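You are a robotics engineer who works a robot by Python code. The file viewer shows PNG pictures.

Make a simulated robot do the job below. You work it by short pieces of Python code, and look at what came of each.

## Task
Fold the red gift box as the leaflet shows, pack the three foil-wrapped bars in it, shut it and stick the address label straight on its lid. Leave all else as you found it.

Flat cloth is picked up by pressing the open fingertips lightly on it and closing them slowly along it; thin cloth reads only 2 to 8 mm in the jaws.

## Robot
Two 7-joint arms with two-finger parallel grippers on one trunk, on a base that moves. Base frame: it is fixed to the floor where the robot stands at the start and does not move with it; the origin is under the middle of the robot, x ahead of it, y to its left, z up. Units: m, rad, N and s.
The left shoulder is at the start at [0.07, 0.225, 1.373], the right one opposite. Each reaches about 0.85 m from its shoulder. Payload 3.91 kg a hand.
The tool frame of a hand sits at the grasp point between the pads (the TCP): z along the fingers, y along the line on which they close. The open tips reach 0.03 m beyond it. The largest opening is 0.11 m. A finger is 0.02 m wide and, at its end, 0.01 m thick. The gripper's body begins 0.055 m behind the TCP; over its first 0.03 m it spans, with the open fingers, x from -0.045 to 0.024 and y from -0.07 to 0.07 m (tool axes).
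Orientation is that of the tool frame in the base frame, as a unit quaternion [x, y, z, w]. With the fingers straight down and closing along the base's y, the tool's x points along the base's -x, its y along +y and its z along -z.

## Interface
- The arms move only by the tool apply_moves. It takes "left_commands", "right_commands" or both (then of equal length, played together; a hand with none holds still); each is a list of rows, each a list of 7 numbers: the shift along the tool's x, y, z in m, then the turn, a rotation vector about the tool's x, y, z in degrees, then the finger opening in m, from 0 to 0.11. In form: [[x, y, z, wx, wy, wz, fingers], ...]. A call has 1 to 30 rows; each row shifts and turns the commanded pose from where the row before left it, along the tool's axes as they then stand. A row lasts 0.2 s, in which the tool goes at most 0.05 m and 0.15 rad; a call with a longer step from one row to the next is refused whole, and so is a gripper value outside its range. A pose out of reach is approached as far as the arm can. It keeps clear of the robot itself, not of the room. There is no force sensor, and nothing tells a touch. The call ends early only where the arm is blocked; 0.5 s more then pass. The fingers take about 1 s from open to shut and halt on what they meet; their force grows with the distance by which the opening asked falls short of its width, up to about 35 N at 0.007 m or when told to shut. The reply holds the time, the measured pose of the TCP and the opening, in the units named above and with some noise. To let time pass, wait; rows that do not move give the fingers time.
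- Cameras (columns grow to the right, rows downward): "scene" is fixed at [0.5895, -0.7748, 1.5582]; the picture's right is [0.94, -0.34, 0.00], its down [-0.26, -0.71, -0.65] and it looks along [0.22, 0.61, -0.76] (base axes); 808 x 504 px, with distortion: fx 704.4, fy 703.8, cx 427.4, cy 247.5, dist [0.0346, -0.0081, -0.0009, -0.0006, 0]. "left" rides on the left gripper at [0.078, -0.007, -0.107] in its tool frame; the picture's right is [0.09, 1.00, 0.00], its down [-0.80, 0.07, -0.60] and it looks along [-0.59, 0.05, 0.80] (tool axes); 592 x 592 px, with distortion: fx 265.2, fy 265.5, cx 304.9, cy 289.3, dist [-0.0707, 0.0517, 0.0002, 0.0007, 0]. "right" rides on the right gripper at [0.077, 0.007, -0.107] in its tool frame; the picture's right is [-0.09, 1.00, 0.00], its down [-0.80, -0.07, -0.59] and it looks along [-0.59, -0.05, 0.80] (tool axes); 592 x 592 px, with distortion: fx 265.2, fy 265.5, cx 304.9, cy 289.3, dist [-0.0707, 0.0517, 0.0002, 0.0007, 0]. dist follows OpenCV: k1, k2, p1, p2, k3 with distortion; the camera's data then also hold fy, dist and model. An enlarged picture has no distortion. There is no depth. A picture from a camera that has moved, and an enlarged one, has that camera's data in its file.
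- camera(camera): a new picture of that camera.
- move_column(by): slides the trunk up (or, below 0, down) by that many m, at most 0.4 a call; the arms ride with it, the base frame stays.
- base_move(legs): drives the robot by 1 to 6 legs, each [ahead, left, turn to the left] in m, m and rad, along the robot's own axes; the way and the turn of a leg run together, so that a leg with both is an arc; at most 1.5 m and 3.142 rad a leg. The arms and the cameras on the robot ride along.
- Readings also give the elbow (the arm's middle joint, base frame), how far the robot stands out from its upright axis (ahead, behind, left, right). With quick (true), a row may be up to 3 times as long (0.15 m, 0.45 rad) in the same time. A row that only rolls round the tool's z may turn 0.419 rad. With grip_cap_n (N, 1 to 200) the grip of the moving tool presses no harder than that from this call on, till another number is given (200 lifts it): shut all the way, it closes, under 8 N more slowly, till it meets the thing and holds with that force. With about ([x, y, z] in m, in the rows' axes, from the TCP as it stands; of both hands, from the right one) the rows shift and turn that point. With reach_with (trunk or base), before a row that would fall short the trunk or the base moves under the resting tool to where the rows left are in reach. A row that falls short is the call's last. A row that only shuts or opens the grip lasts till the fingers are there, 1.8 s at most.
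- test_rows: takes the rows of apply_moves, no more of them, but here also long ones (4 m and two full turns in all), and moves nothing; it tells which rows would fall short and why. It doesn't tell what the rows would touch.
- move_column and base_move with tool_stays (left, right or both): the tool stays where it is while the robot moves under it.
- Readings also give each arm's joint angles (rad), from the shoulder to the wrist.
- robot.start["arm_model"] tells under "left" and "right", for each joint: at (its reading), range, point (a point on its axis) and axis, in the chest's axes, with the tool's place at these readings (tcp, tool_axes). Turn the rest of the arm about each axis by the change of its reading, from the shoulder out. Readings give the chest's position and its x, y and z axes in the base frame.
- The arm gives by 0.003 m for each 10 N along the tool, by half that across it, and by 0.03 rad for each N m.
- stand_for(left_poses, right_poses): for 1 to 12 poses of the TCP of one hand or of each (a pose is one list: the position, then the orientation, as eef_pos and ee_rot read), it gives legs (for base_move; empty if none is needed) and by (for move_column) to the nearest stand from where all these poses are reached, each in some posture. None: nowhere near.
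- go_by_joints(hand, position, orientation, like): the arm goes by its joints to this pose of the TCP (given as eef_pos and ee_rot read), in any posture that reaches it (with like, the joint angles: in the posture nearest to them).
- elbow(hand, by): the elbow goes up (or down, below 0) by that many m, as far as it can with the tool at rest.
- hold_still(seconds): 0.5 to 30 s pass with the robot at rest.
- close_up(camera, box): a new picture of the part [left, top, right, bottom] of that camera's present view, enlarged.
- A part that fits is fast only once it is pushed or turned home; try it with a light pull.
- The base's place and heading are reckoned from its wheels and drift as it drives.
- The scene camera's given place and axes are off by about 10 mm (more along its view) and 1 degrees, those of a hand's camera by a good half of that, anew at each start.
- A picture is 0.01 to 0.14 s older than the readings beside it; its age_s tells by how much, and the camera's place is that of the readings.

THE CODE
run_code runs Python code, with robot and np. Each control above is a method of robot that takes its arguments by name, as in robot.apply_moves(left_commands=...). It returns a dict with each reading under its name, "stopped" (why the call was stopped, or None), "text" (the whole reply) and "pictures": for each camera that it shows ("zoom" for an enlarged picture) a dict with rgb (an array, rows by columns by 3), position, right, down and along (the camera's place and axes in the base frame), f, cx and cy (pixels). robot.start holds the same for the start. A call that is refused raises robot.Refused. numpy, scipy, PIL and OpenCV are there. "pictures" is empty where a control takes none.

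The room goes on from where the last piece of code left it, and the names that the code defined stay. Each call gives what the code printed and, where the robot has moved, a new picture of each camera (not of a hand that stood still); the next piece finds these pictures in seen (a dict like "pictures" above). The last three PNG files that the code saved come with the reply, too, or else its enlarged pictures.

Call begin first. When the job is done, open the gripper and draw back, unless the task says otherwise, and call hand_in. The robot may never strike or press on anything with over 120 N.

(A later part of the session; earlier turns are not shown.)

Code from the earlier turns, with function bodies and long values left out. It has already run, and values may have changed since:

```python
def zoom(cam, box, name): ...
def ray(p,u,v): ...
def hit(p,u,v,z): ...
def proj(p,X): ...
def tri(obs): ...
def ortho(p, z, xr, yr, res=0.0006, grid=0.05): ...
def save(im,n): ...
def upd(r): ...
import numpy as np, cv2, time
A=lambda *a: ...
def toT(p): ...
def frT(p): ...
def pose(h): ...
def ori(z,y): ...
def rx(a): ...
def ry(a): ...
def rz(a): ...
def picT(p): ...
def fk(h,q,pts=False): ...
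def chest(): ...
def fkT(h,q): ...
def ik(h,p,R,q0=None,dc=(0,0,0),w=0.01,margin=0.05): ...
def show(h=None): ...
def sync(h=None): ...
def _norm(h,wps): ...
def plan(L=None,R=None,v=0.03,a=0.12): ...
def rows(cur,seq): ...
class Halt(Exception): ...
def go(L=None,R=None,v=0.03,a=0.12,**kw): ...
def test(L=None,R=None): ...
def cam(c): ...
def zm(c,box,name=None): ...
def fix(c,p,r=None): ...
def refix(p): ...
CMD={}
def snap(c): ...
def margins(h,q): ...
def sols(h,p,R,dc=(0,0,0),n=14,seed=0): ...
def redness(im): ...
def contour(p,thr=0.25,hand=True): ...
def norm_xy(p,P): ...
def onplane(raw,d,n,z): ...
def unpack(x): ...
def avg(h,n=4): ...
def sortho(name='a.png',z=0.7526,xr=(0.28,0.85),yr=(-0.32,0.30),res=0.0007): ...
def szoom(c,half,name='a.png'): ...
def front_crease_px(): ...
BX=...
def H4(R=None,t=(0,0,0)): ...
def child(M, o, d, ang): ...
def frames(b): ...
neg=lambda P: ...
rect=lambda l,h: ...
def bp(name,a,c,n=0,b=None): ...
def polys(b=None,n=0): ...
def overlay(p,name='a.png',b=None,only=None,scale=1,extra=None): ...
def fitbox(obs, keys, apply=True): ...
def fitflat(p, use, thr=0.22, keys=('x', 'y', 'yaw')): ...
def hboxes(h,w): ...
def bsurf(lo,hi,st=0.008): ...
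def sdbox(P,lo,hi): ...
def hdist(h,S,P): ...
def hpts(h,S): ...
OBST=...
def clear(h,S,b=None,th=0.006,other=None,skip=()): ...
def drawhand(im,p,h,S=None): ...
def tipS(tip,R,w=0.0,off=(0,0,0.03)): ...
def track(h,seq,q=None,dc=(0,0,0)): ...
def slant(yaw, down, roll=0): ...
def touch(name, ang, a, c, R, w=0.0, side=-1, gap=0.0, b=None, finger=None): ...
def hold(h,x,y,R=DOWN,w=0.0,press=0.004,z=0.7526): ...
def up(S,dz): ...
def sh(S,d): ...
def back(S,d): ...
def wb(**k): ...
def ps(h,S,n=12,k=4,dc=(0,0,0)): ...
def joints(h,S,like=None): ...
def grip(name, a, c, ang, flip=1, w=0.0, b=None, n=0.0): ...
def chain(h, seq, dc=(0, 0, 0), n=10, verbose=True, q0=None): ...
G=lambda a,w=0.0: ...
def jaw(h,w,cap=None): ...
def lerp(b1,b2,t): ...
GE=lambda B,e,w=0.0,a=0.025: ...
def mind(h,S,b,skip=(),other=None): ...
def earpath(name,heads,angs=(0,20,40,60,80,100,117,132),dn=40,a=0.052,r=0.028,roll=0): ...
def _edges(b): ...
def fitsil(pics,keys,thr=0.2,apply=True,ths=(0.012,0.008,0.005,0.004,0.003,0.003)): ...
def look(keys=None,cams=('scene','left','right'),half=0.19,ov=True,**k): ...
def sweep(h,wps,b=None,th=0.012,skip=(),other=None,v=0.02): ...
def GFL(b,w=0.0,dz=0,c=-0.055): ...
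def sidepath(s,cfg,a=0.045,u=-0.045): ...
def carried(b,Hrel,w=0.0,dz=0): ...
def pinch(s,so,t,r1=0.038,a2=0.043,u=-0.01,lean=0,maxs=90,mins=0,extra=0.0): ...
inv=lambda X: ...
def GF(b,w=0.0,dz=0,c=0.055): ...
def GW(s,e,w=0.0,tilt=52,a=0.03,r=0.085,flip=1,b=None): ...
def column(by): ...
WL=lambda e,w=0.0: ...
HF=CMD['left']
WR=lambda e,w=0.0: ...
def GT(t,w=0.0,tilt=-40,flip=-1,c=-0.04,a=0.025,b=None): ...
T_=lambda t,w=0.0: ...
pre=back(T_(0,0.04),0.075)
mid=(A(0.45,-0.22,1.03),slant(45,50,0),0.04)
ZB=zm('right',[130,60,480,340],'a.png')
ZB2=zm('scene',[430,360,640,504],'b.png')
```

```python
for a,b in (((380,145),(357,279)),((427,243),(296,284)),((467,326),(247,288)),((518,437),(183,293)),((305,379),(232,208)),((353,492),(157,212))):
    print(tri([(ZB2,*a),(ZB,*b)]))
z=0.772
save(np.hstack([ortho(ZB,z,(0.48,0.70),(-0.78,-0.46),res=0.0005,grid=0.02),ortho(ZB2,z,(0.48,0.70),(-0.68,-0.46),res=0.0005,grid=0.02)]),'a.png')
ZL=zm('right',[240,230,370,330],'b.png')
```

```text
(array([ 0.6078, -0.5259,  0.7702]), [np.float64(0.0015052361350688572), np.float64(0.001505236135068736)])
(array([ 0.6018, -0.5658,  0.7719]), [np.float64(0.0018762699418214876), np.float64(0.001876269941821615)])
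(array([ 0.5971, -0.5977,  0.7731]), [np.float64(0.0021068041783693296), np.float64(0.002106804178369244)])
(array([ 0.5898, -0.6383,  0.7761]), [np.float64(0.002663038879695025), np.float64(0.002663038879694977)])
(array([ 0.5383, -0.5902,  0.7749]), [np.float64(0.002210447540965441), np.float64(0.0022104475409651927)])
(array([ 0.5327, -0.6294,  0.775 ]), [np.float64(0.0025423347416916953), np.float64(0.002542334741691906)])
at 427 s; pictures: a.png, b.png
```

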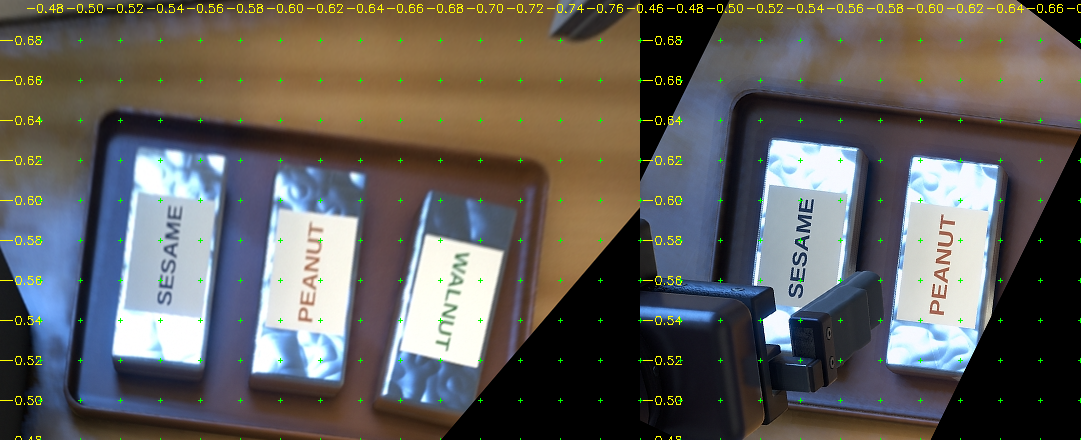

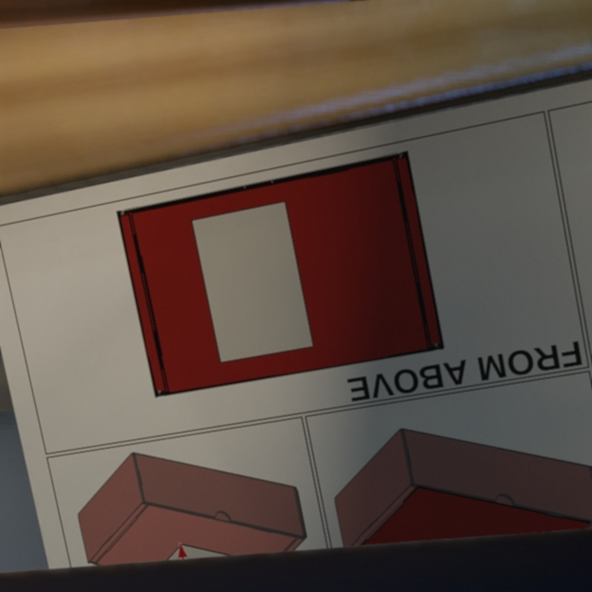

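```python
Hm=cv2.getPerspectiveTransform(np.float32([[119,212],[408,152],[441,348],[157,396]]),np.float32([[-0.0755,-0.1163],[-0.0755,0.1163],[0.0755,0.1163],[0.0755,-0.1163]]))
Lc=cv2.perspectiveTransform(np.float32([[[192,220],[286,202],[313,346],[221,363]]]),Hm)[0]; print(Lc,Lc.mean(0))
ZL2=zm('scene',[610,335,720,450],'b.png')
def barpose(P,z=0.770):
    X=np.array([hit(ZB,u,v,z) for u,v in P]); d=(X[2]+X[3]-X[0]-X[1])/2
    return X.mean(0),np.degrees(np.arctan2(d[1],d[0])),np.linalg.norm(d),np.linalg.norm(X[1]-X[0])
BARS=[barpose([(283,157),(376,150),(357,303),(294,308)]),barpose([(139,170),(231,162),(254,312),(192,316)]),barpose([(-3,166),(91,165),(145,315),(84,316)])]
for b in BARS: print(b)
for c,a,l,w in BARS:
    for dn in (65,55):
        S=tipS(A(c[0],c[1],0.758),slant(a,dn),0.058)
        for dz in (-0.15,-0.25):
            s=sols('right',S[0],S[1],(0,0,dz),n=4); print(np.round(c,3),dn,dz,(round(s[0][0],2),np.round(s[0][1],2)) if s else None)
```

```text
[[-0.0579 -0.0586]
 [-0.0571  0.0178]
 [ 0.057   0.0181]
 [ 0.0578 -0.058 ]] [-0.0001 -0.0202]
(array([ 0.5741, -0.5439,  0.77  ]), np.float64(-6.749928441525583), np.float64(0.1061982967110629), np.float64(0.045500075791838936))
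(array([ 0.5657, -0.6155,  0.77  ]), np.float64(-7.892775256019266), np.float64(0.10635462459730055), np.float64(0.04541897471529988))
(array([ 0.5509, -0.6848,  0.77  ]), np.float64(-12.505154500941156), np.float64(0.10550013544033503), np.float64(0.043837983373937926))
[ 0.574 -0.544  0.77 ] 65 -0.15 (np.float64(0.78), array([ 1.13,  1.15, -1.58,  1.09, -0.69,  0.01,  1.64]))
[ 0.574 -0.544  0.77 ] 65 -0.25 (np.float64(0.53), array([ 1.34,  1.28, -1.54,  1.25, -0.93, -0.04,  1.65]))
[ 0.574 -0.544  0.77 ] 55 -0.15 (np.float64(1.04), array([ 0.97,  1.26, -1.5 ,  1.24, -0.43, -0.06,  1.64]))
[ 0.574 -0.544  0.77 ] 55 -0.25 (np.float64(0.79), array([ 1.15,  1.41, -1.44,  1.43, -0.67, -0.09,  1.66]))
[ 0.566 -0.615  0.77 ] 65 -0.15 (np.float64(0.78), array([ 1.14,  1.11, -1.61,  0.82, -0.68,  0.18,  1.53]))
[ 0.566 -0.615  0.77 ] 65 -0.25 (np.float64(0.54), array([ 1.37,  1.25, -1.59,  1.01, -0.92,  0.1 ,  1.51]))
[ 0.566 -0.615  0.77 ] 55 -0.15 (np.float64(0.98), array([ 0.97,  1.24, -1.5 ,  1.01, -0.42,  0.12,  1.57]))
[ 0.566 -0.615  0.77 ] 55 -0.25 (np.float64(0.8), array([ 1.16,  1.4 , -1.46,  1.21, -0.67,  0.06,  1.56]))
[ 0.551 -0.685  0.77 ] 65 -0.15 (np.float64(0.39), array([ 0.98,  0.52,  1.21,  0.43,  0.65, -0.9 , -1.61]))
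[ 0.551 -0.685  0.77 ] 65 -0.25 (np.float64(0.55), array([ 1.4 ,  1.18, -1.67,  0.71, -0.92,  0.24,  1.42]))
[ 0.551 -0.685  0.77 ] 55 -0.15 (np.float64(0.71), array([ 0.95,  1.18, -1.48,  0.74, -0.44,  0.25,  1.54]))
[ 0.551 -0.685  0.77 ] 55 -0.25 (np.float64(0.79), array([ 1.18,  1.37, -1.48,  0.99, -0.67,  0.16,  1.5 ]))
at 427 s; pictures: b.png
```

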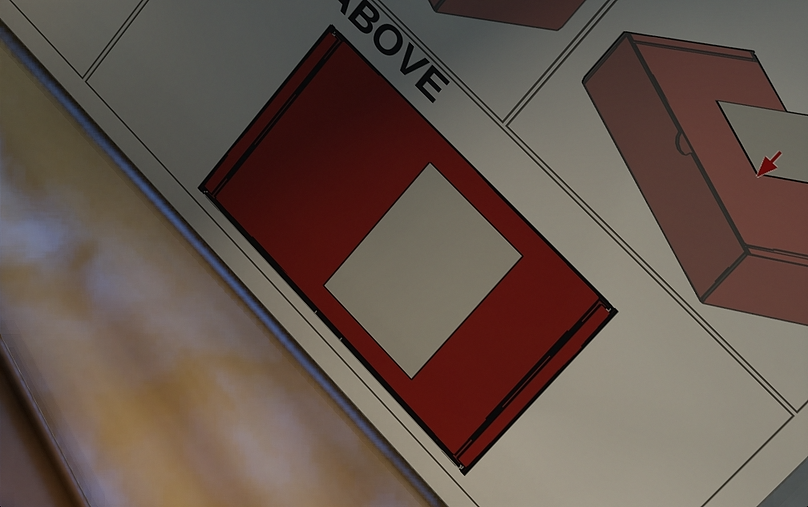

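```python
DN=70
def bx(u,v,z): return (frames(BX)['floor']@A(u,v,z,1))[:3]
def PICK(i,w=0.058,dz=0):
    c,a,_,_=BARS[i]; return tipS(A(c[0]+0.002,c[1],0.7605+dz),slant(a,DN),w)
def PUT(v,w=0.045,dz=0,u=0.008):
    X=bx(u,v,0); return tipS(A(X[0],X[1],0.7595+dz),slant(BX['yaw'],DN),w)
for v in (0.06,0,-0.06):
    print(v,[clear('right',PUT(v,0.051,dz,u),th=0.012) for dz,u in ((0,0.008),(0.04,0.008),(0.09,-0.005),(0.095,-0.06))])
for dz in (-0.15,-0.2,-0.25):
    Q=chain('right',[PICK(2),PICK(2,dz=0.12),tipS(A(0.45,-0.4,0.88),slant(0,DN)),PUT(-0.06,dz=0.1,u=-0.07),PUT(0.06,dz=0.1,u=-0.07),PUT(0.06)],(0,0,dz),n=5)
    if Q: print(np.round(Q,2))
```

```text
0.06 [['tipP-floor 4', 'finP-eFL 10', 'finP-eBL 11', 'body-sL 7', 'finP-hL 6', 'finP-iL 6', 'tipP-table 6'], ['finP-hL 6', 'finP-iL 6'], [], []]
0 [['tipM-floor 4', 'tipP-table 6'], [], [], []]
-0.06 [['tipP-floor 4', 'finM-eFR 12', 'body-sR 7', 'finM-hR 6', 'finM-iR 6', 'tipP-table 6'], ['finM-hR 6', 'finM-iR 6'], [], []]
bad 0.0 margin 0.10 [ 0.98  0.6   0.95  0.29  0.49 -0.99 -1.28] [ 0.26  0.05 -0.89  1.61  0.44 -1.5   0.42]
[[ 0.98  0.6   0.95  0.29  0.49 -0.99 -1.28]
 [ 0.97  0.52  0.72  0.69  0.76 -1.37 -1.41]
 [ 0.06  0.17  0.3   2.04  0.81 -1.91 -1.03]
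 [ 0.15  0.45 -0.84  2.24  0.67 -1.81  0.23]
 [ 0.42  0.23 -1.16  2.01  0.59 -1.87  0.56]
 [ 0.26  0.05 -0.89  1.61  0.44 -1.5   0.42]]
bad 0.013 margin 0.10 [ 1.07  0.55  0.99  0.41  0.8  -1.02 -1.59] [ 0.28  0.05 -0.78  1.73 -0.02 -1.64  0.77]
[[ 1.07  0.55  0.99  0.41  0.8  -1.02 -1.59]
 [ 1.23  0.57  0.71  0.5   1.16 -1.25 -1.8 ]
 [ 0.19 -0.09  0.58  2.15  0.02 -1.91 -0.6 ]
 [-0.    0.19 -0.51  2.33 -0.   -1.91  0.51]
 [ 0.25  0.1  -0.87  2.11 -0.   -1.91  0.84]
 [ 0.28  0.05 -0.78  1.73 -0.02 -1.64  0.77]]
bad 0.06 margin 0.10 [ 1.47  1.01 -1.82  0.44 -1.02  0.37  1.37] [ 1.44  0.21 -1.65  1.65 -1.37 -0.46  2.9 ]
[[ 1.47  1.01 -1.82  0.44 -1.02  0.37  1.37]
 [ 1.79  1.   -1.9   0.41 -1.28  0.3   1.26]
 [ 2.61  1.51 -2.47  2.04 -1.37 -0.06  2.07]
 [ 1.76  0.77 -1.66  2.26 -1.37 -0.16  2.9 ]
 [ 1.68  0.37 -1.59  1.98 -1.37 -0.15  2.9 ]
 [ 1.44  0.21 -1.65  1.65 -1.37 -0.46  2.9 ]]
at 427 s; pictures: none, as the robot has not moved
```

```python
go(L=(A(0.40,0.25,1.04),slant(-40,55,-10)),R=(A(0.50,-0.60,1.03),slant(-10,60,0),0.058))
column(-0.15)
OBST['leaflet']=(A(0.66,-0.72,0.75),A(0.9,-0.28,0.80))
def PICK(i,dn,w=0.058,dz=0):
    c,a,_,_=BARS[i]; return tipS(A(c[0]+0.002,c[1],0.761+dz),slant(a,dn),w)
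def PUT(v,dn,w=0.0,dz=0,u=0.008):
    X=bx(u,v,0); return tipS(A(X[0],X[1],0.7605+dz),slant(BX['yaw'],dn),w)
S=PICK(2,62); go(R=up(S,0.05)); show('right')
def barview(name='a.png'):
    p=cam('right'); t=pose('right')[0]+pose('right')[1].apply([0,0,0.03])
    im=ortho(p,0.770,(t[0]-0.08,t[0]+0.07),(t[1]-0.10,t[1]+0.10),res=0.0003,grid=0.02)
    for c,a,_,_ in BARS:
        Q=np.array([c[:2]+rz(a).apply([i*0.053,j*0.0228,0])[:2] for i,j in ((-1,-1),(1,-1),(1,1),(-1,1))])
        cv2.polylines(im,[np.int32(np.c_[(t[1]+0.1-Q[:,1])/0.0003,(t[0]+0.07-Q[:,0])/0.0003])],True,(255,0,0),1)
    save(im,name)
barview()
```

```text
left p=[0.4017 0.249  0.8903] z=[ 0.442 -0.367 -0.818] y=[ 0.524  0.846 -0.096] w=0.0395 q=[ 1.28  1.6  -1.72  2.29 -0.6  -0.2   1.54] el=[0.08 0.53 1.2 ] err(mm)=[ 1.7 -1.   0.3] rot=[ 0.1 -0.2 -0. ]
right p=[ 0.4957 -0.5985  0.8795] z=[ 0.495 -0.085 -0.865] y=[0.175 0.985 0.004] w=0.0574 q=[ 1.21  1.55 -1.54  1.44 -0.72 -0.    1.65] el=[ 0.1  -0.52  1.2 ] err(mm)=[-4.3  1.5 -0.5] rot=[ 0.2 -0.2 -0.1]
[ 0.0027 -0.0024  1.2081]
right p=[ 0.531  -0.683   0.8362] z=[ 0.465 -0.099 -0.88 ] y=[0.217 0.976 0.005] w=0.0574 q=[ 1.18  1.24 -1.55  0.81 -0.72  0.22  1.48] el=[ 0.18 -0.5   1.16] err(mm)=[-8.2 -1.3 -1.3] rot=[ 0.2 -0.4 -0. ]
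at 432 s; pictures: scene, right, left, a.png
```

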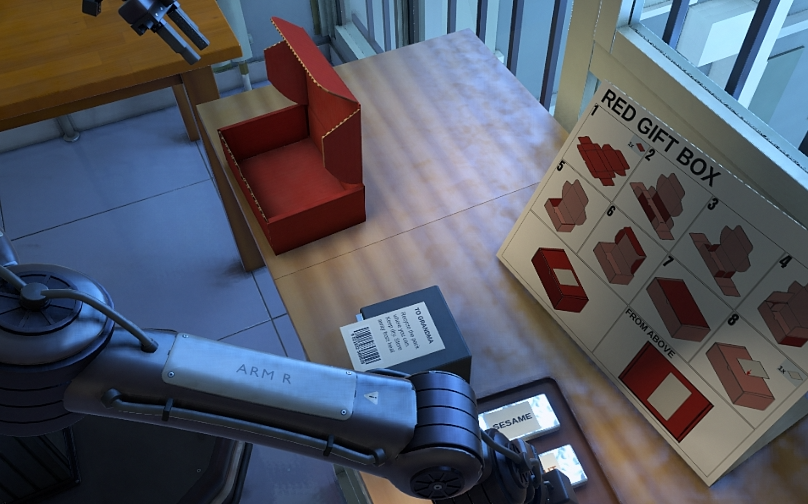

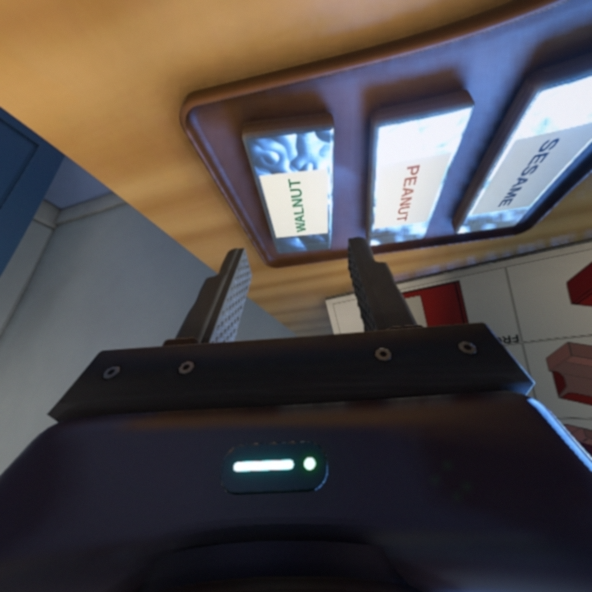

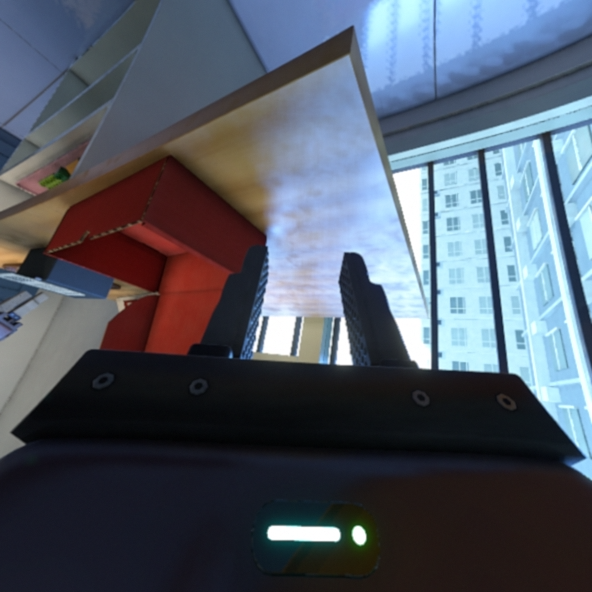

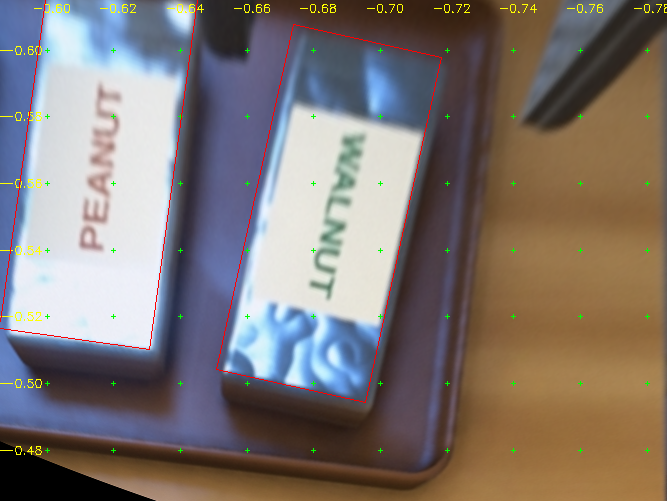

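```python
def servo(h,S,n=2,tol=0.0015):
    go(**{('L' if h=='left' else 'R'):S},v=0.015)
    for i in range(n):
        upd(robot.hold_still(seconds=0.5)); p,R=pose(h)
        if np.linalg.norm(p-S[0])<tol: break
        CMD[h]=[p,CMD[h][1],CMD[h][2]]; go(**{('L' if h=='left' else 'R'):(S[0],S[1])},v=0.015)
S=sh(PICK(2,62,0.054),(0,-0.001,0))
go(R=up(S,0.025)); servo('right',up(S,0.02)); show('right')
go(R=S,v=0.006); show('right'); p=zm('right',[170,120,430,345],'a.png')
print(jaw('right',0.0,15))
go(R=up(CMD['right'],0.03),v=0.01); show('right')
```

```text
right p=[ 0.539  -0.6813  0.808 ] z=[ 0.461 -0.1   -0.882] y=[0.217 0.976 0.003] w=0.0537 q=[ 1.12  1.14 -1.55  0.68 -0.67  0.26  1.48] el=[ 0.2  -0.49  1.15] err(mm)=[-0.2  1.4  0.5] rot=[ 0.1 -0.2 -0. ]
right p=[ 0.5387 -0.682   0.7872] z=[ 0.461 -0.1   -0.882] y=[0.217 0.976 0.003] w=0.0537 q=[ 1.07  1.1  -1.55  0.61 -0.63  0.3   1.48] el=[ 0.21 -0.48  1.14] err(mm)=[-0.4  0.7 -0.3] rot=[ 0.1 -0.2 -0. ]
0.0475
right p=[ 0.5385 -0.6811  0.8191] z=[ 0.46  -0.098 -0.883] y=[0.217 0.976 0.005] w=0.0475 q=[ 1.13  1.17 -1.53  0.72 -0.71  0.24  1.46] el=[ 0.19 -0.49  1.15] err(mm)=[-0.7  1.6  1.6] rot=[ 0.3 -0.1 -0. ]
at 440 s; pictures: scene, right, a.png
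```

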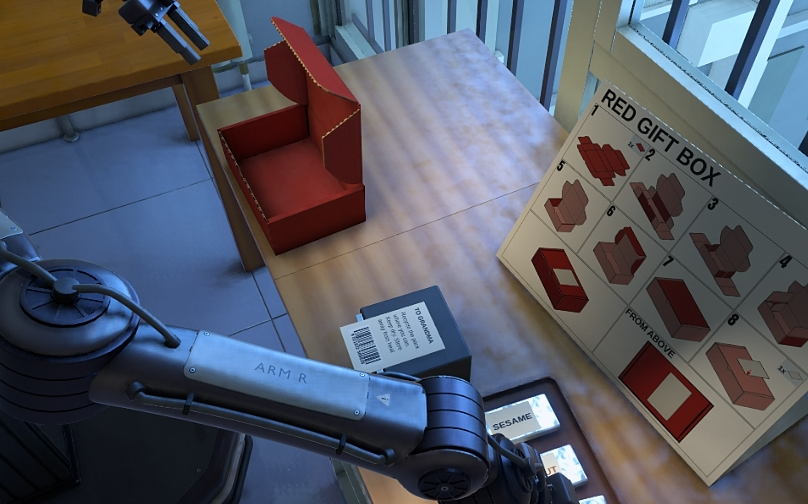

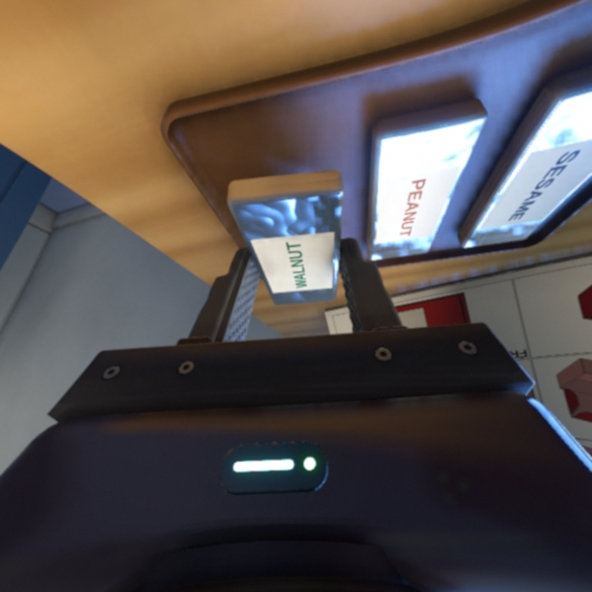

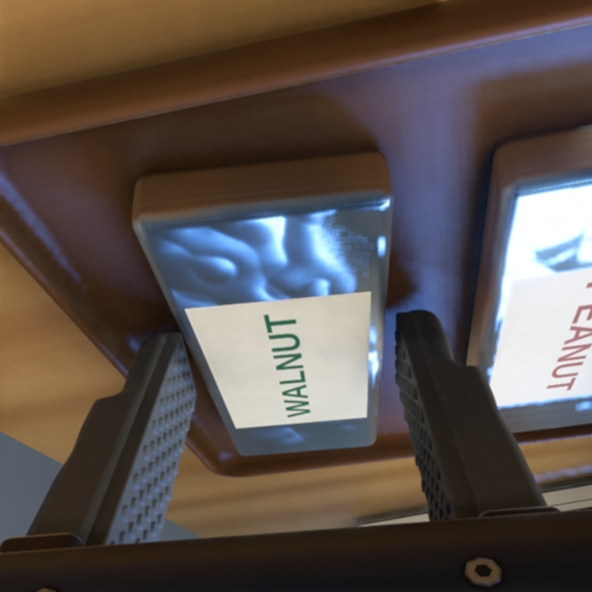

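```python
def carry_in(v,dn):
    c=CMD['right']; tipz=lambda S,z: up(S,z-(S[0]+S[1].apply([0,0,0.03]))[2])
    wp=[tipz((c[0],c[1],0.0),0.875),tipS(A(0.47,-0.42,0.875),slant(0,dn)),PUT(-0.2,dn,dz=0.105,u=-0.065),PUT(v,dn,dz=0.10,u=-0.06),PUT(v,dn,dz=0.09,u=0.0)]
    m=sweep('right',wp+[PUT(v,dn,0.048,dz=0.05),PUT(v,dn,0.051)],th=0.008,skip=('floor',),v=0.03)
    go(R=wp,v=0.03); servo('right',PUT(v,dn,dz=0.04)); show('right')
carry_in(0,62)
P=look(['x','y','yaw'],cams=('scene','left'))
```

```text
sweep right 34 [(6.0, 'tipP-table', 33)]
TEST: right hand would fall short: row 24, 25, 26, 27 (row 24: joint 5, 7 at its end (1 is at the shoulder); short by 0.01 m and 0.0 rad; another posture of the arm reaches the last pose; with reach_with the robot looks for a place from which the rows are in reach)
Traceback (most recent call last):
  File "code83", line 6, in <module>
    carry_in(0,62)
    ~~~~~~~~^^^^^^
  File "code83", line 5, in carry_in
    go(R=wp,v=0.03); servo('right',PUT(v,dn,dz=0.04)); show('right')
    ~~^^^^^^^^^^^^^
Halt
at 440 s; pictures: scene
```

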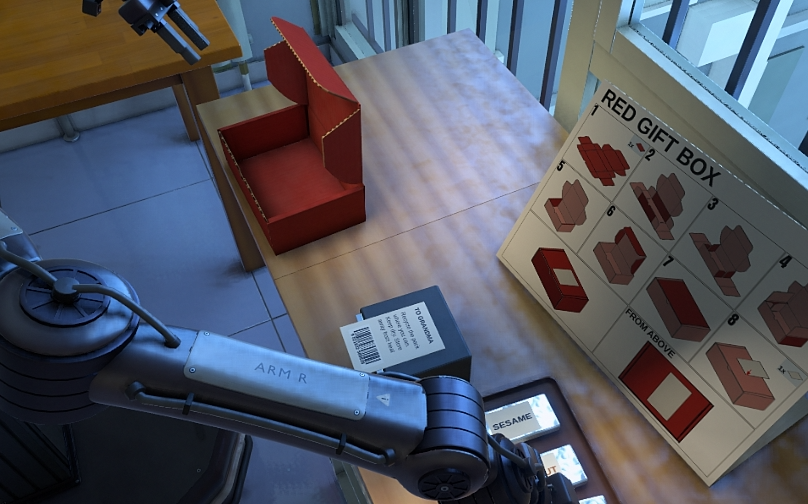

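```python
def colq(by):
    upd(robot.move_column(by=by))
    for h in CMD: CMD[h][0]=CMD[h][0]+A(0,0,by)
def carry_in(v,dn):
    c=CMD['right']; tipz=lambda S,z: up(S,z-(S[0]+S[1].apply([0,0,0.03]))[2])
    go(R=[tipz((c[0],c[1],0.0),0.865),tipS(A(0.48,-0.42,0.87),slant(0,dn))],v=0.03)
    colq(0.13)
    wp=[PUT(-0.2,dn,dz=0.11,u=-0.065),PUT(v,dn,dz=0.10,u=-0.06),PUT(v,dn,dz=0.09,u=0.0)]
    m=sweep('right',wp+[PUT(v,dn,0.048,dz=0.05),PUT(v,dn,0.051)],th=0.008,skip=('floor',),v=0.03)
    go(R=wp,v=0.03); servo('right',PUT(v,dn,dz=0.04)); show('right')
carry_in(0,62)
P=look(['x','y','yaw'],cams=('scene','left'),ov=False)
```

```text
sweep right 22 [(6.0, 'tipP-table', 21)]
right p=[ 0.4632 -0.0272  0.8272] z=[ 0.474  0.018 -0.88 ] y=[-0.036  0.999  0.001] w=0.0475 q=[ 0.85  0.43 -1.61  1.54 -0.63 -0.98  2.13] el=[ 0.28 -0.33  1.15] err(mm)=[-1.  -0.6  0.2] rot=[ 0.1 -0.3 -0.2]
{'x': 0.4707, 'y': -0.024, 'yaw': 1.9} n [330, 215] rms 1.21
at 453 s; pictures: scene, right, left, 548_zoom.png
```

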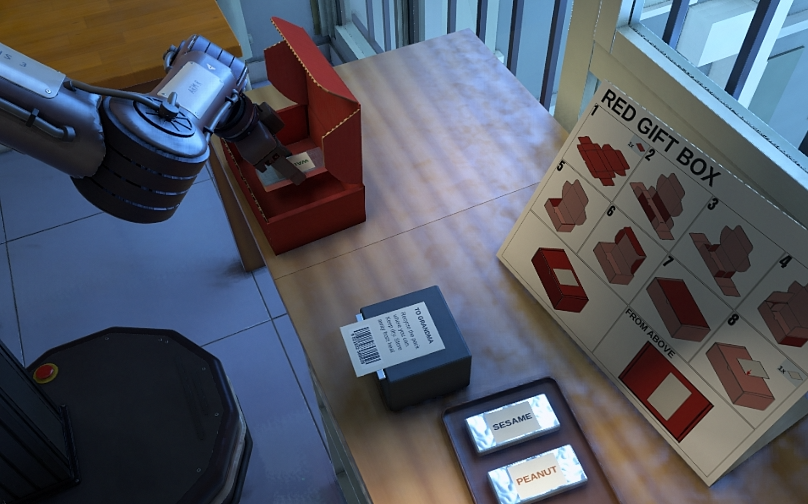

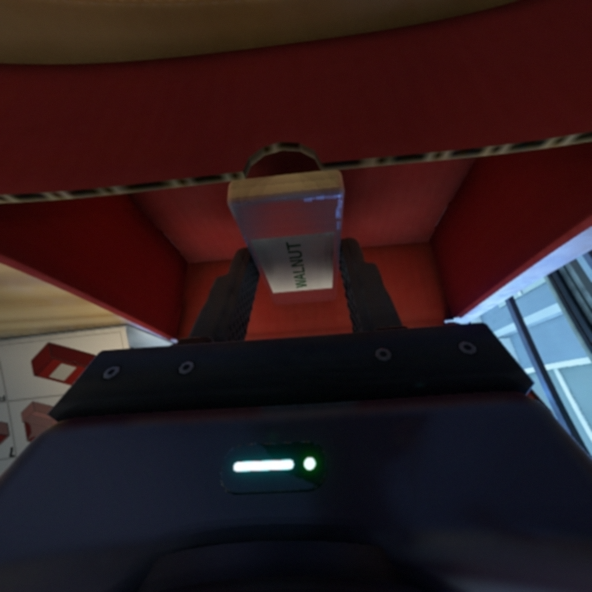

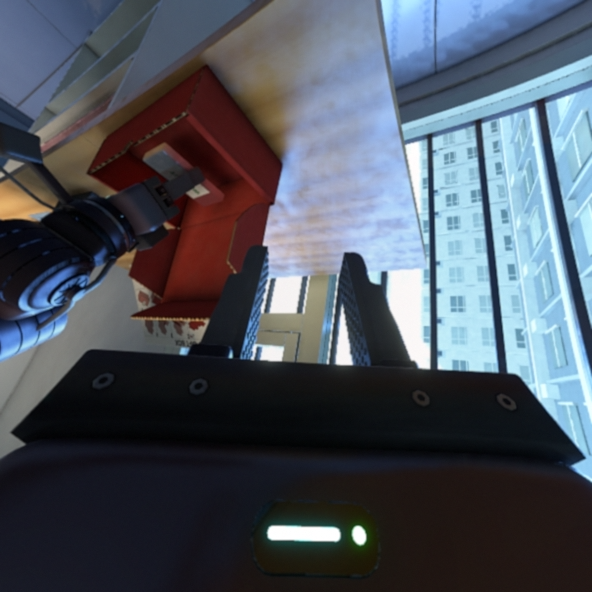

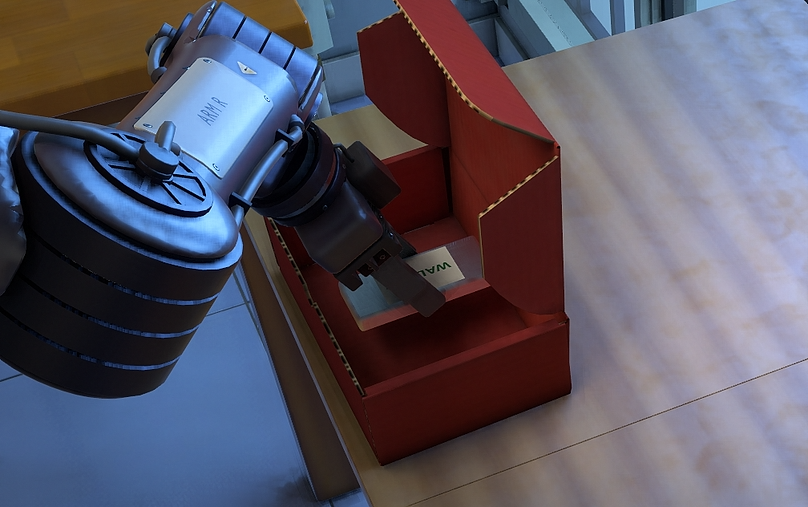

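```python
def setdown(v,dn):
    go(R=PUT(v,dn,dz=0.004),v=0.01); go(R=PUT(v,dn,dz=-0.0005),v=0.003); show('right')
    jaw('right',0.052); upd(robot.hold_still(seconds=0.5))
    go(R=[PUT(v,dn,0.052,dz=0.04),PUT(v,dn,0.052,dz=0.09,u=-0.005)],v=0.015)
    p=cam('right')
    go(R=[PUT(v,dn,0.052,dz=0.105,u=-0.05)])
    return p
def fetch(i,dn):
    go(R=[PUT(-0.2,dn,0.056,dz=0.14,u=-0.05),tipS(A(0.48,-0.42,1.0),slant(0,dn),0.056)])
    colq(-0.13)
    S=PICK(i,dn,0.057)
    sweep('right',[up(S,0.11),up(S,0.03),S],th=0.01,v=0.03)
    go(R=[up(S,0.11),up(S,0.045)]); servo('right',up(S,0.03)); show('right'); barview()
    return S
p=setdown(0,62); save(p['rgb'],'b.png')
S=fetch(1,68)
```

```text
right p=[ 0.4625 -0.0243  0.7867] z=[ 0.47   0.014 -0.882] y=[-0.026  1.     0.001] w=0.0475 q=[ 0.83  0.36 -1.7   1.4  -0.49 -0.92  2.09] el=[ 0.28 -0.31  1.14] err(mm)=[-2.1 -0.1  0.2] rot=[ 0.1 -0.1 -0.4]
sweep right 12 [(7.0, 'tipP-table', 11)]
right p=[ 0.5543 -0.6138  0.8198] z=[ 0.376 -0.049 -0.925] y=[0.14  0.99  0.004] w=0.0563 q=[ 0.98  1.11 -1.11  0.8  -0.96 -0.02  1.3 ] el=[ 0.2  -0.49  1.13] err(mm)=[-2.3  0.1  1. ] rot=[ 0.2 -0.3 -0.1]
at 471 s; pictures: scene, right, left, b.png, a.png
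```

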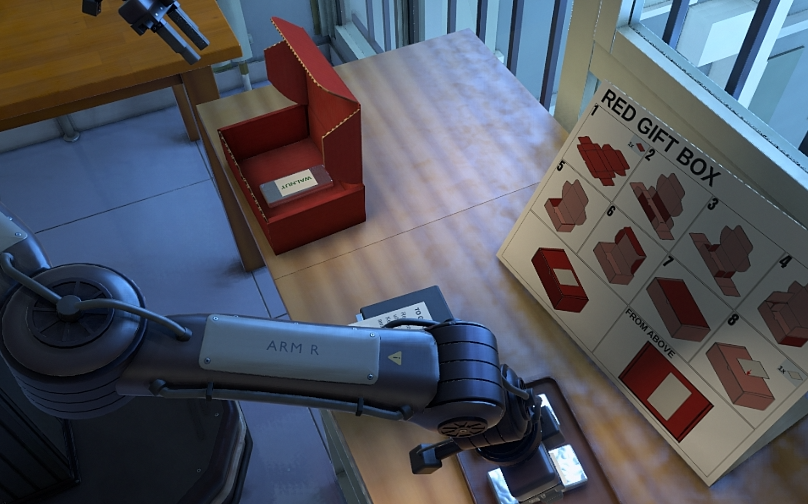

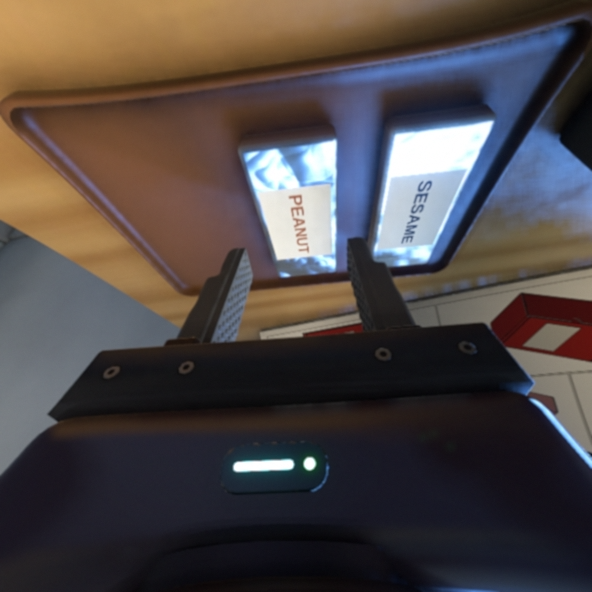

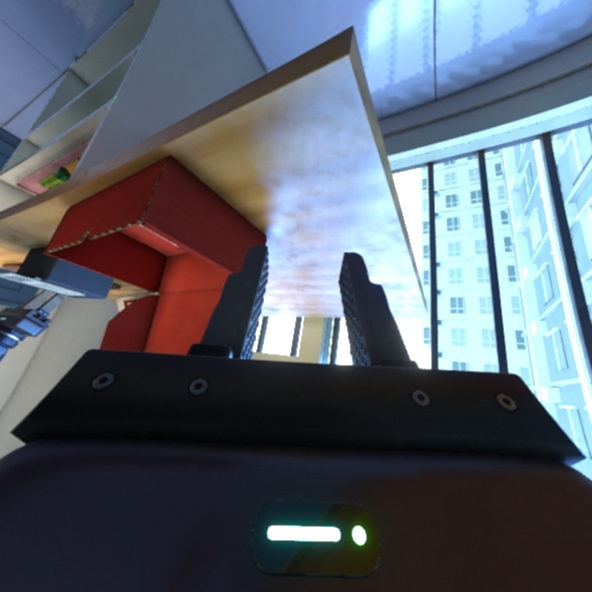

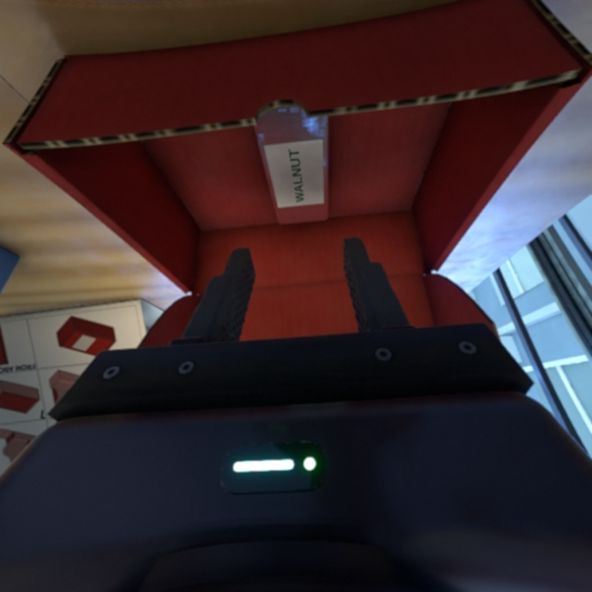

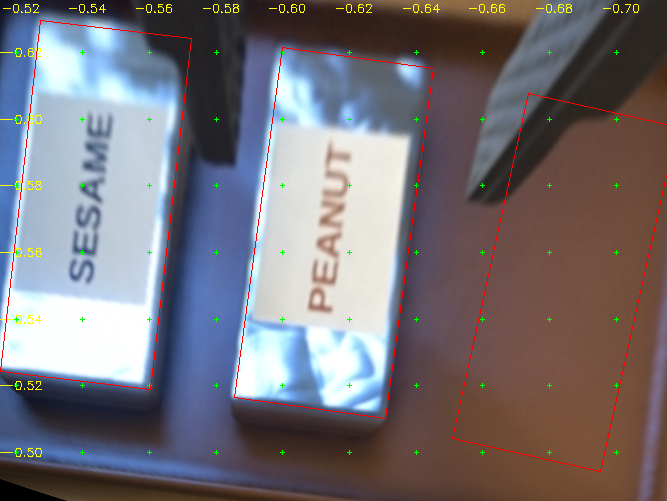

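```python
go(R=S,v=0.006); w=jaw('right',0.0,15); print(w)
assert 0.044<w<0.051
go(R=up(CMD['right'],0.03),v=0.01)
carry_in(0.063,68)
p=szoom(A(BX['x'],BX['y'],0.79),0.11,'a.png')
```

```text
0.0478
sweep right 25 [(7.0, 'finP-eFL', 24), (3.0, 'finP-hL', 23), (3.0, 'finP-iL', 23), (6.0, 'body-sL', 24), (7.0, 'tipP-table', 24)]
right p=[0.4656 0.0394 0.8278] z=[ 0.378  0.009 -0.926] y=[-0.024  1.     0.   ] w=0.0473 q=[ 0.84  0.18 -1.5   1.3  -0.87 -0.96  2.25] el=[ 0.29 -0.26  1.14] err(mm)=[ 0.3  0.5 -0.5] rot=[ 0.  -0.2 -0.5]
at 488 s; pictures: scene, right, left, a.png
```

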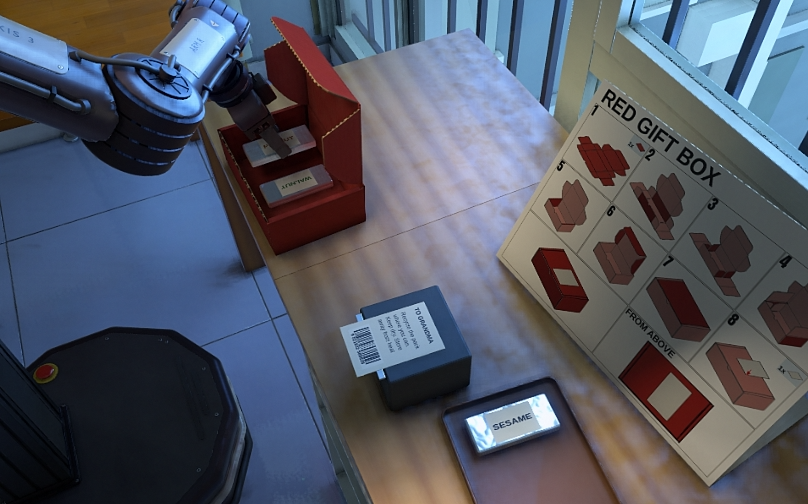

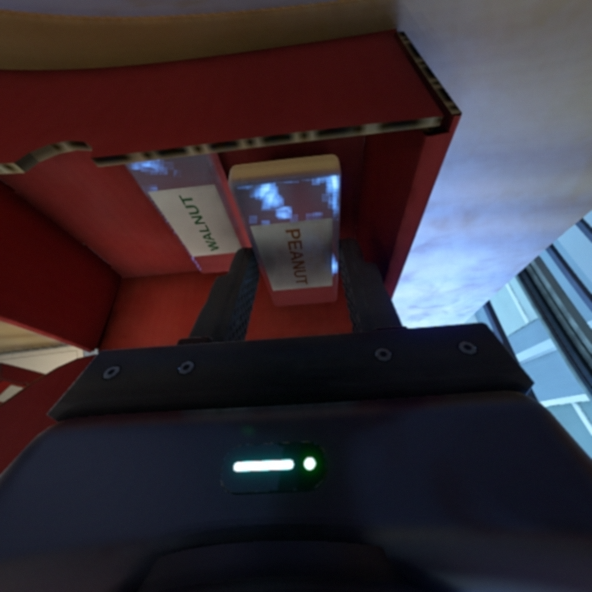

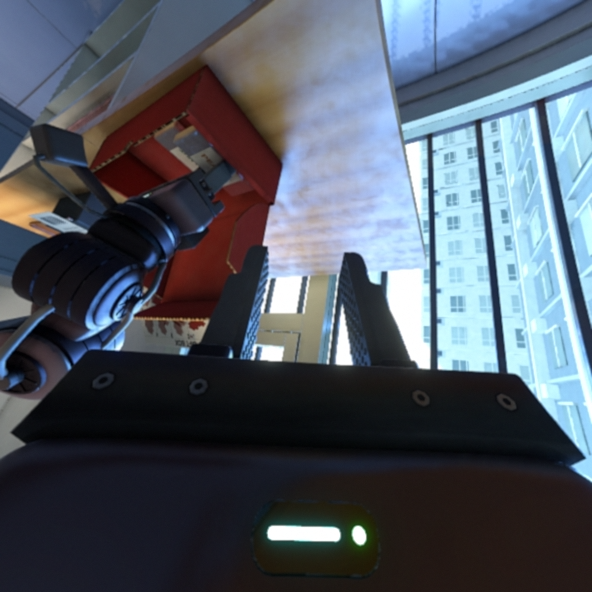

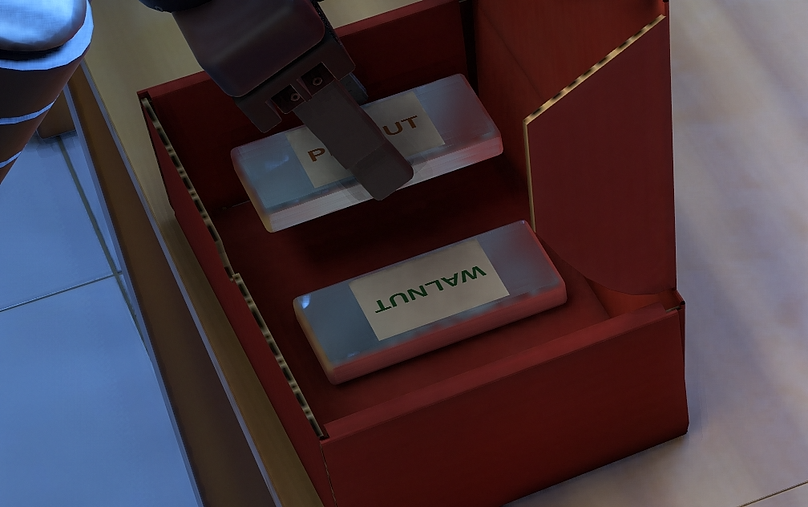

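```python
p=setdown(0.0625,68)
print(clear('right',PICK(0,68,0.057),th=0.02))
S=fetch(0,68)
```

```text
right p=[0.4673 0.039  0.791 ] z=[ 0.381  0.008 -0.924] y=[-0.026  1.    -0.003] w=0.0473 q=[ 0.82  0.14 -1.58  1.19 -0.72 -0.89  2.16] el=[ 0.29 -0.25  1.13] err(mm)=[2.  0.7 3.2] rot=[-0.1 -0.4 -0.5]
['tipP-table 7', 'body-printer 5']
sweep right 10 [(7.0, 'tipP-table', 9), (5.0, 'body-printer', 9)]
right p=[ 0.5649 -0.5424  0.8193] z=[ 0.378 -0.04  -0.925] y=[0.121 0.993 0.006] w=0.0567 q=[ 0.9   1.14 -1.06  1.08 -0.96 -0.15  1.48] el=[ 0.19 -0.49  1.13] err(mm)=[-0.   0.2  0.5] rot=[ 0.3 -0.4 -0.2]
at 507 s; pictures: scene, right, left, a.png
```

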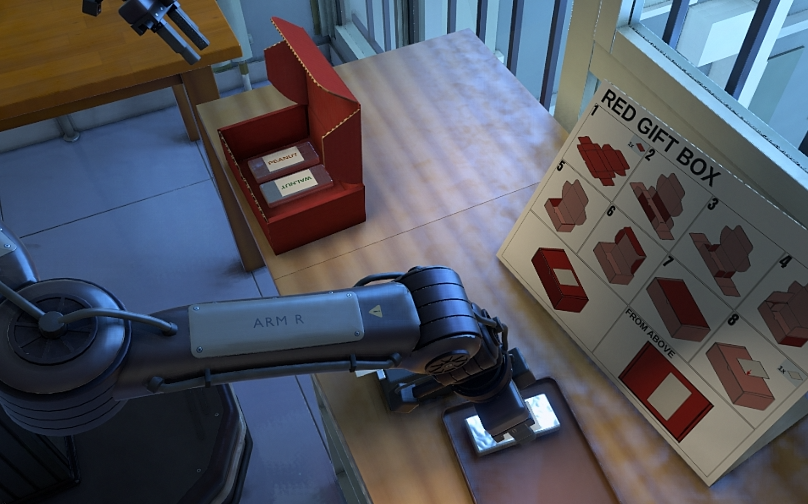

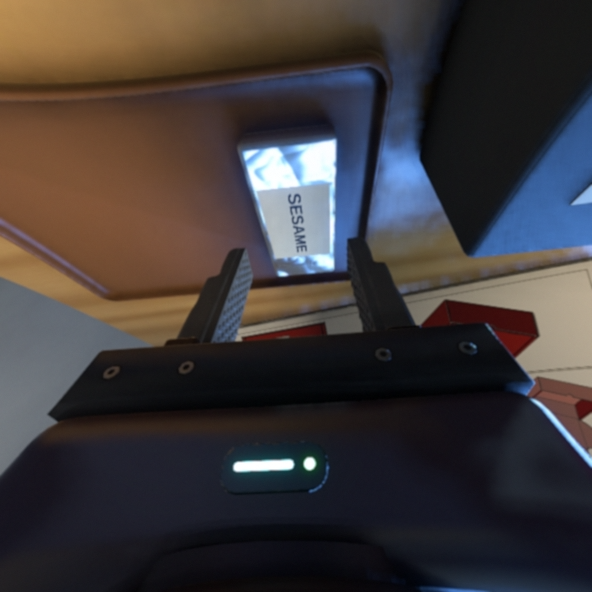

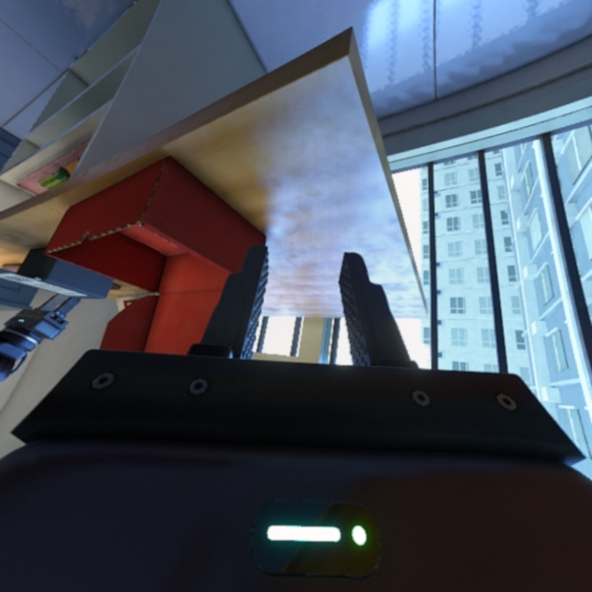

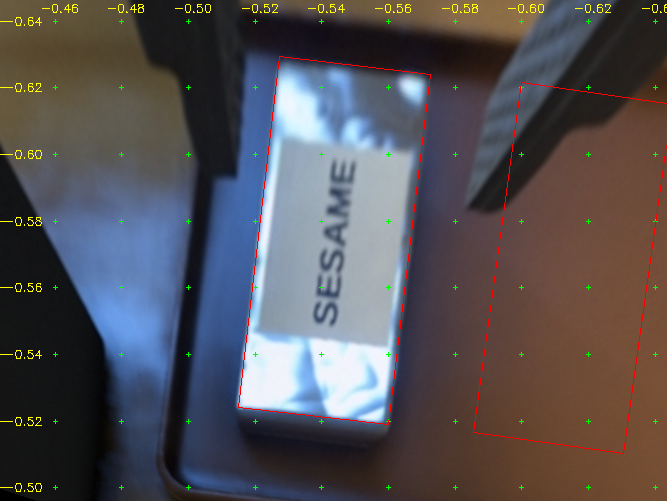

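```python
go(R=up(S,0.001),v=0.006); show('right'); w=jaw('right',0.0,15); print(w)
assert 0.044<w<0.051
go(R=up(CMD['right'],0.03),v=0.01)
P=look(['x','y','yaw'],cams=('scene','left'),ov=False)
carry_in(-0.063,68)
p=szoom(A(BX['x'],BX['y'],0.79),0.11,'a.png')
```

```text
right p=[ 0.5664 -0.5428  0.7923] z=[ 0.378 -0.04  -0.925] y=[0.121 0.993 0.006] w=0.0567 q=[ 0.87  1.1  -1.07  1.02 -0.9  -0.14  1.45] el=[ 0.19 -0.48  1.12] err(mm)=[ 1.5 -0.2  2.5] rot=[ 0.3 -0.4 -0.2]
0.0474
{'x': 0.4703, 'y': -0.0243, 'yaw': 2.1} n [369, 246] rms 1.34
sweep right 21 [(3.0, 'finM-hR', 19), (3.0, 'finM-iR', 19), (6.0, 'body-sR', 20), (7.0, 'tipP-table', 20)]
right p=[ 0.4666 -0.0877  0.8285] z=[ 0.376  0.017 -0.927] y=[-0.033  0.999  0.005] w=0.0474 q=[ 0.73  0.57 -1.37  1.58 -0.77 -0.91  2.02] el=[ 0.25 -0.37  1.15] err(mm)=[-2.8 -0.3  0.2] rot=[ 0.3 -0.1 -0.2]
at 524 s; pictures: scene, right, left, a.png
```

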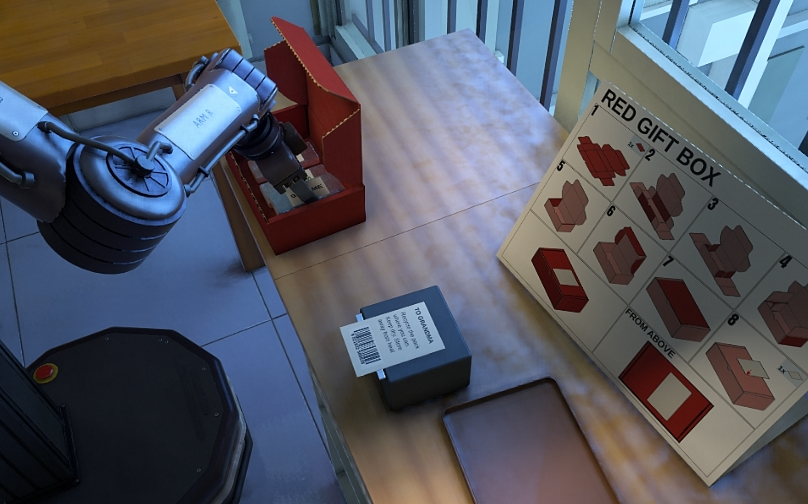

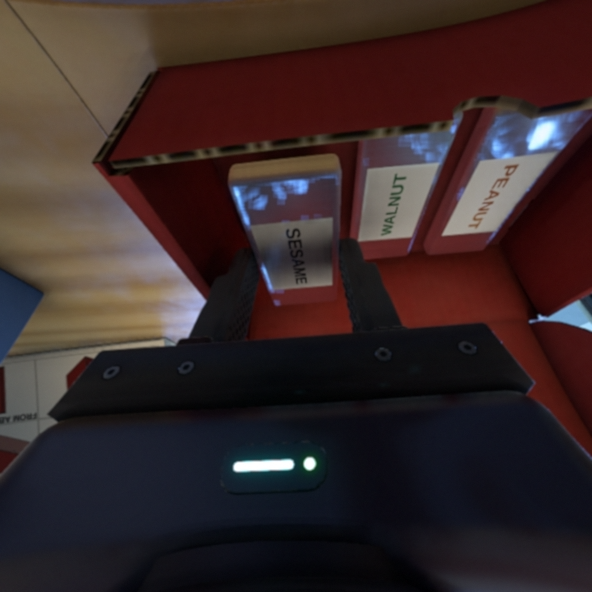

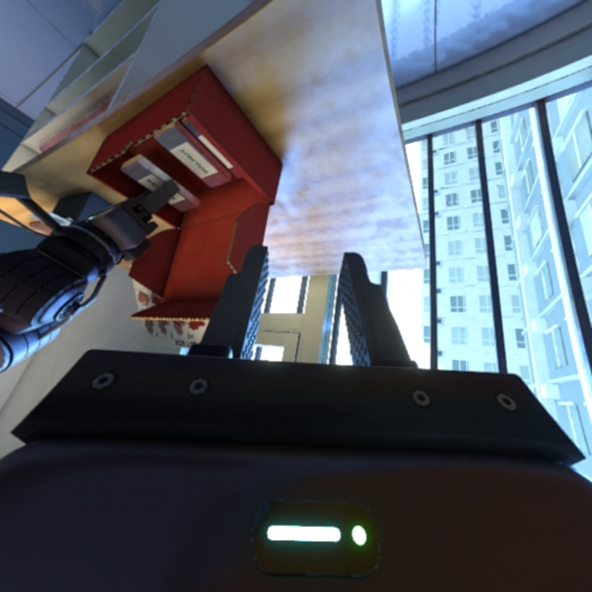

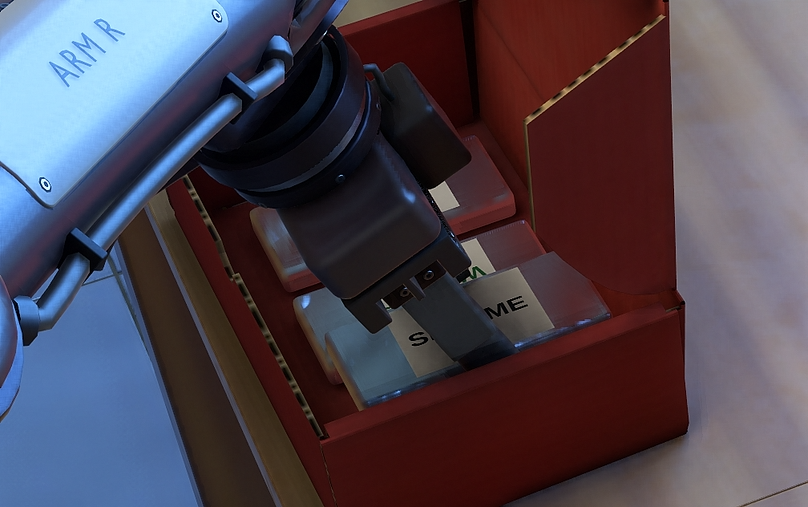

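```python
v,dn=-0.063,68
go(R=PUT(v,dn,dz=0.006),v=0.01); go(R=PUT(v,dn,dz=0.0025),v=0.003); show('right')
jaw('right',0.052); upd(robot.hold_still(seconds=0.5))
go(R=[PUT(v,dn,0.052,dz=0.04),PUT(v,dn,0.052,dz=0.09,u=-0.005)],v=0.015)
go(R=[PUT(-0.03,76,0.10,dz=0.11,u=-0.02)])
p=cam('right'); im=ortho(p,0.7686,(0.38,0.57),(-0.16,0.11),res=0.0003,grid=0.02); save(im,'a.png')
go(R=(A(0.38,-0.24,0.93),slant(30,55,0),0.05))
p=szoom(A(BX['x'],BX['y'],0.79),0.11,'b.png')
```

```text
right p=[ 0.4667 -0.0893  0.791 ] z=[ 0.376  0.015 -0.927] y=[-0.033  0.999  0.003] w=0.0474 q=[ 0.73  0.54 -1.46  1.47 -0.62 -0.85  1.94] el=[ 0.25 -0.36  1.14] err(mm)=[-2.6 -1.9  0.2] rot=[ 0.2 -0.1 -0.2]
at 533 s; pictures: scene, right, a.png, b.png
```

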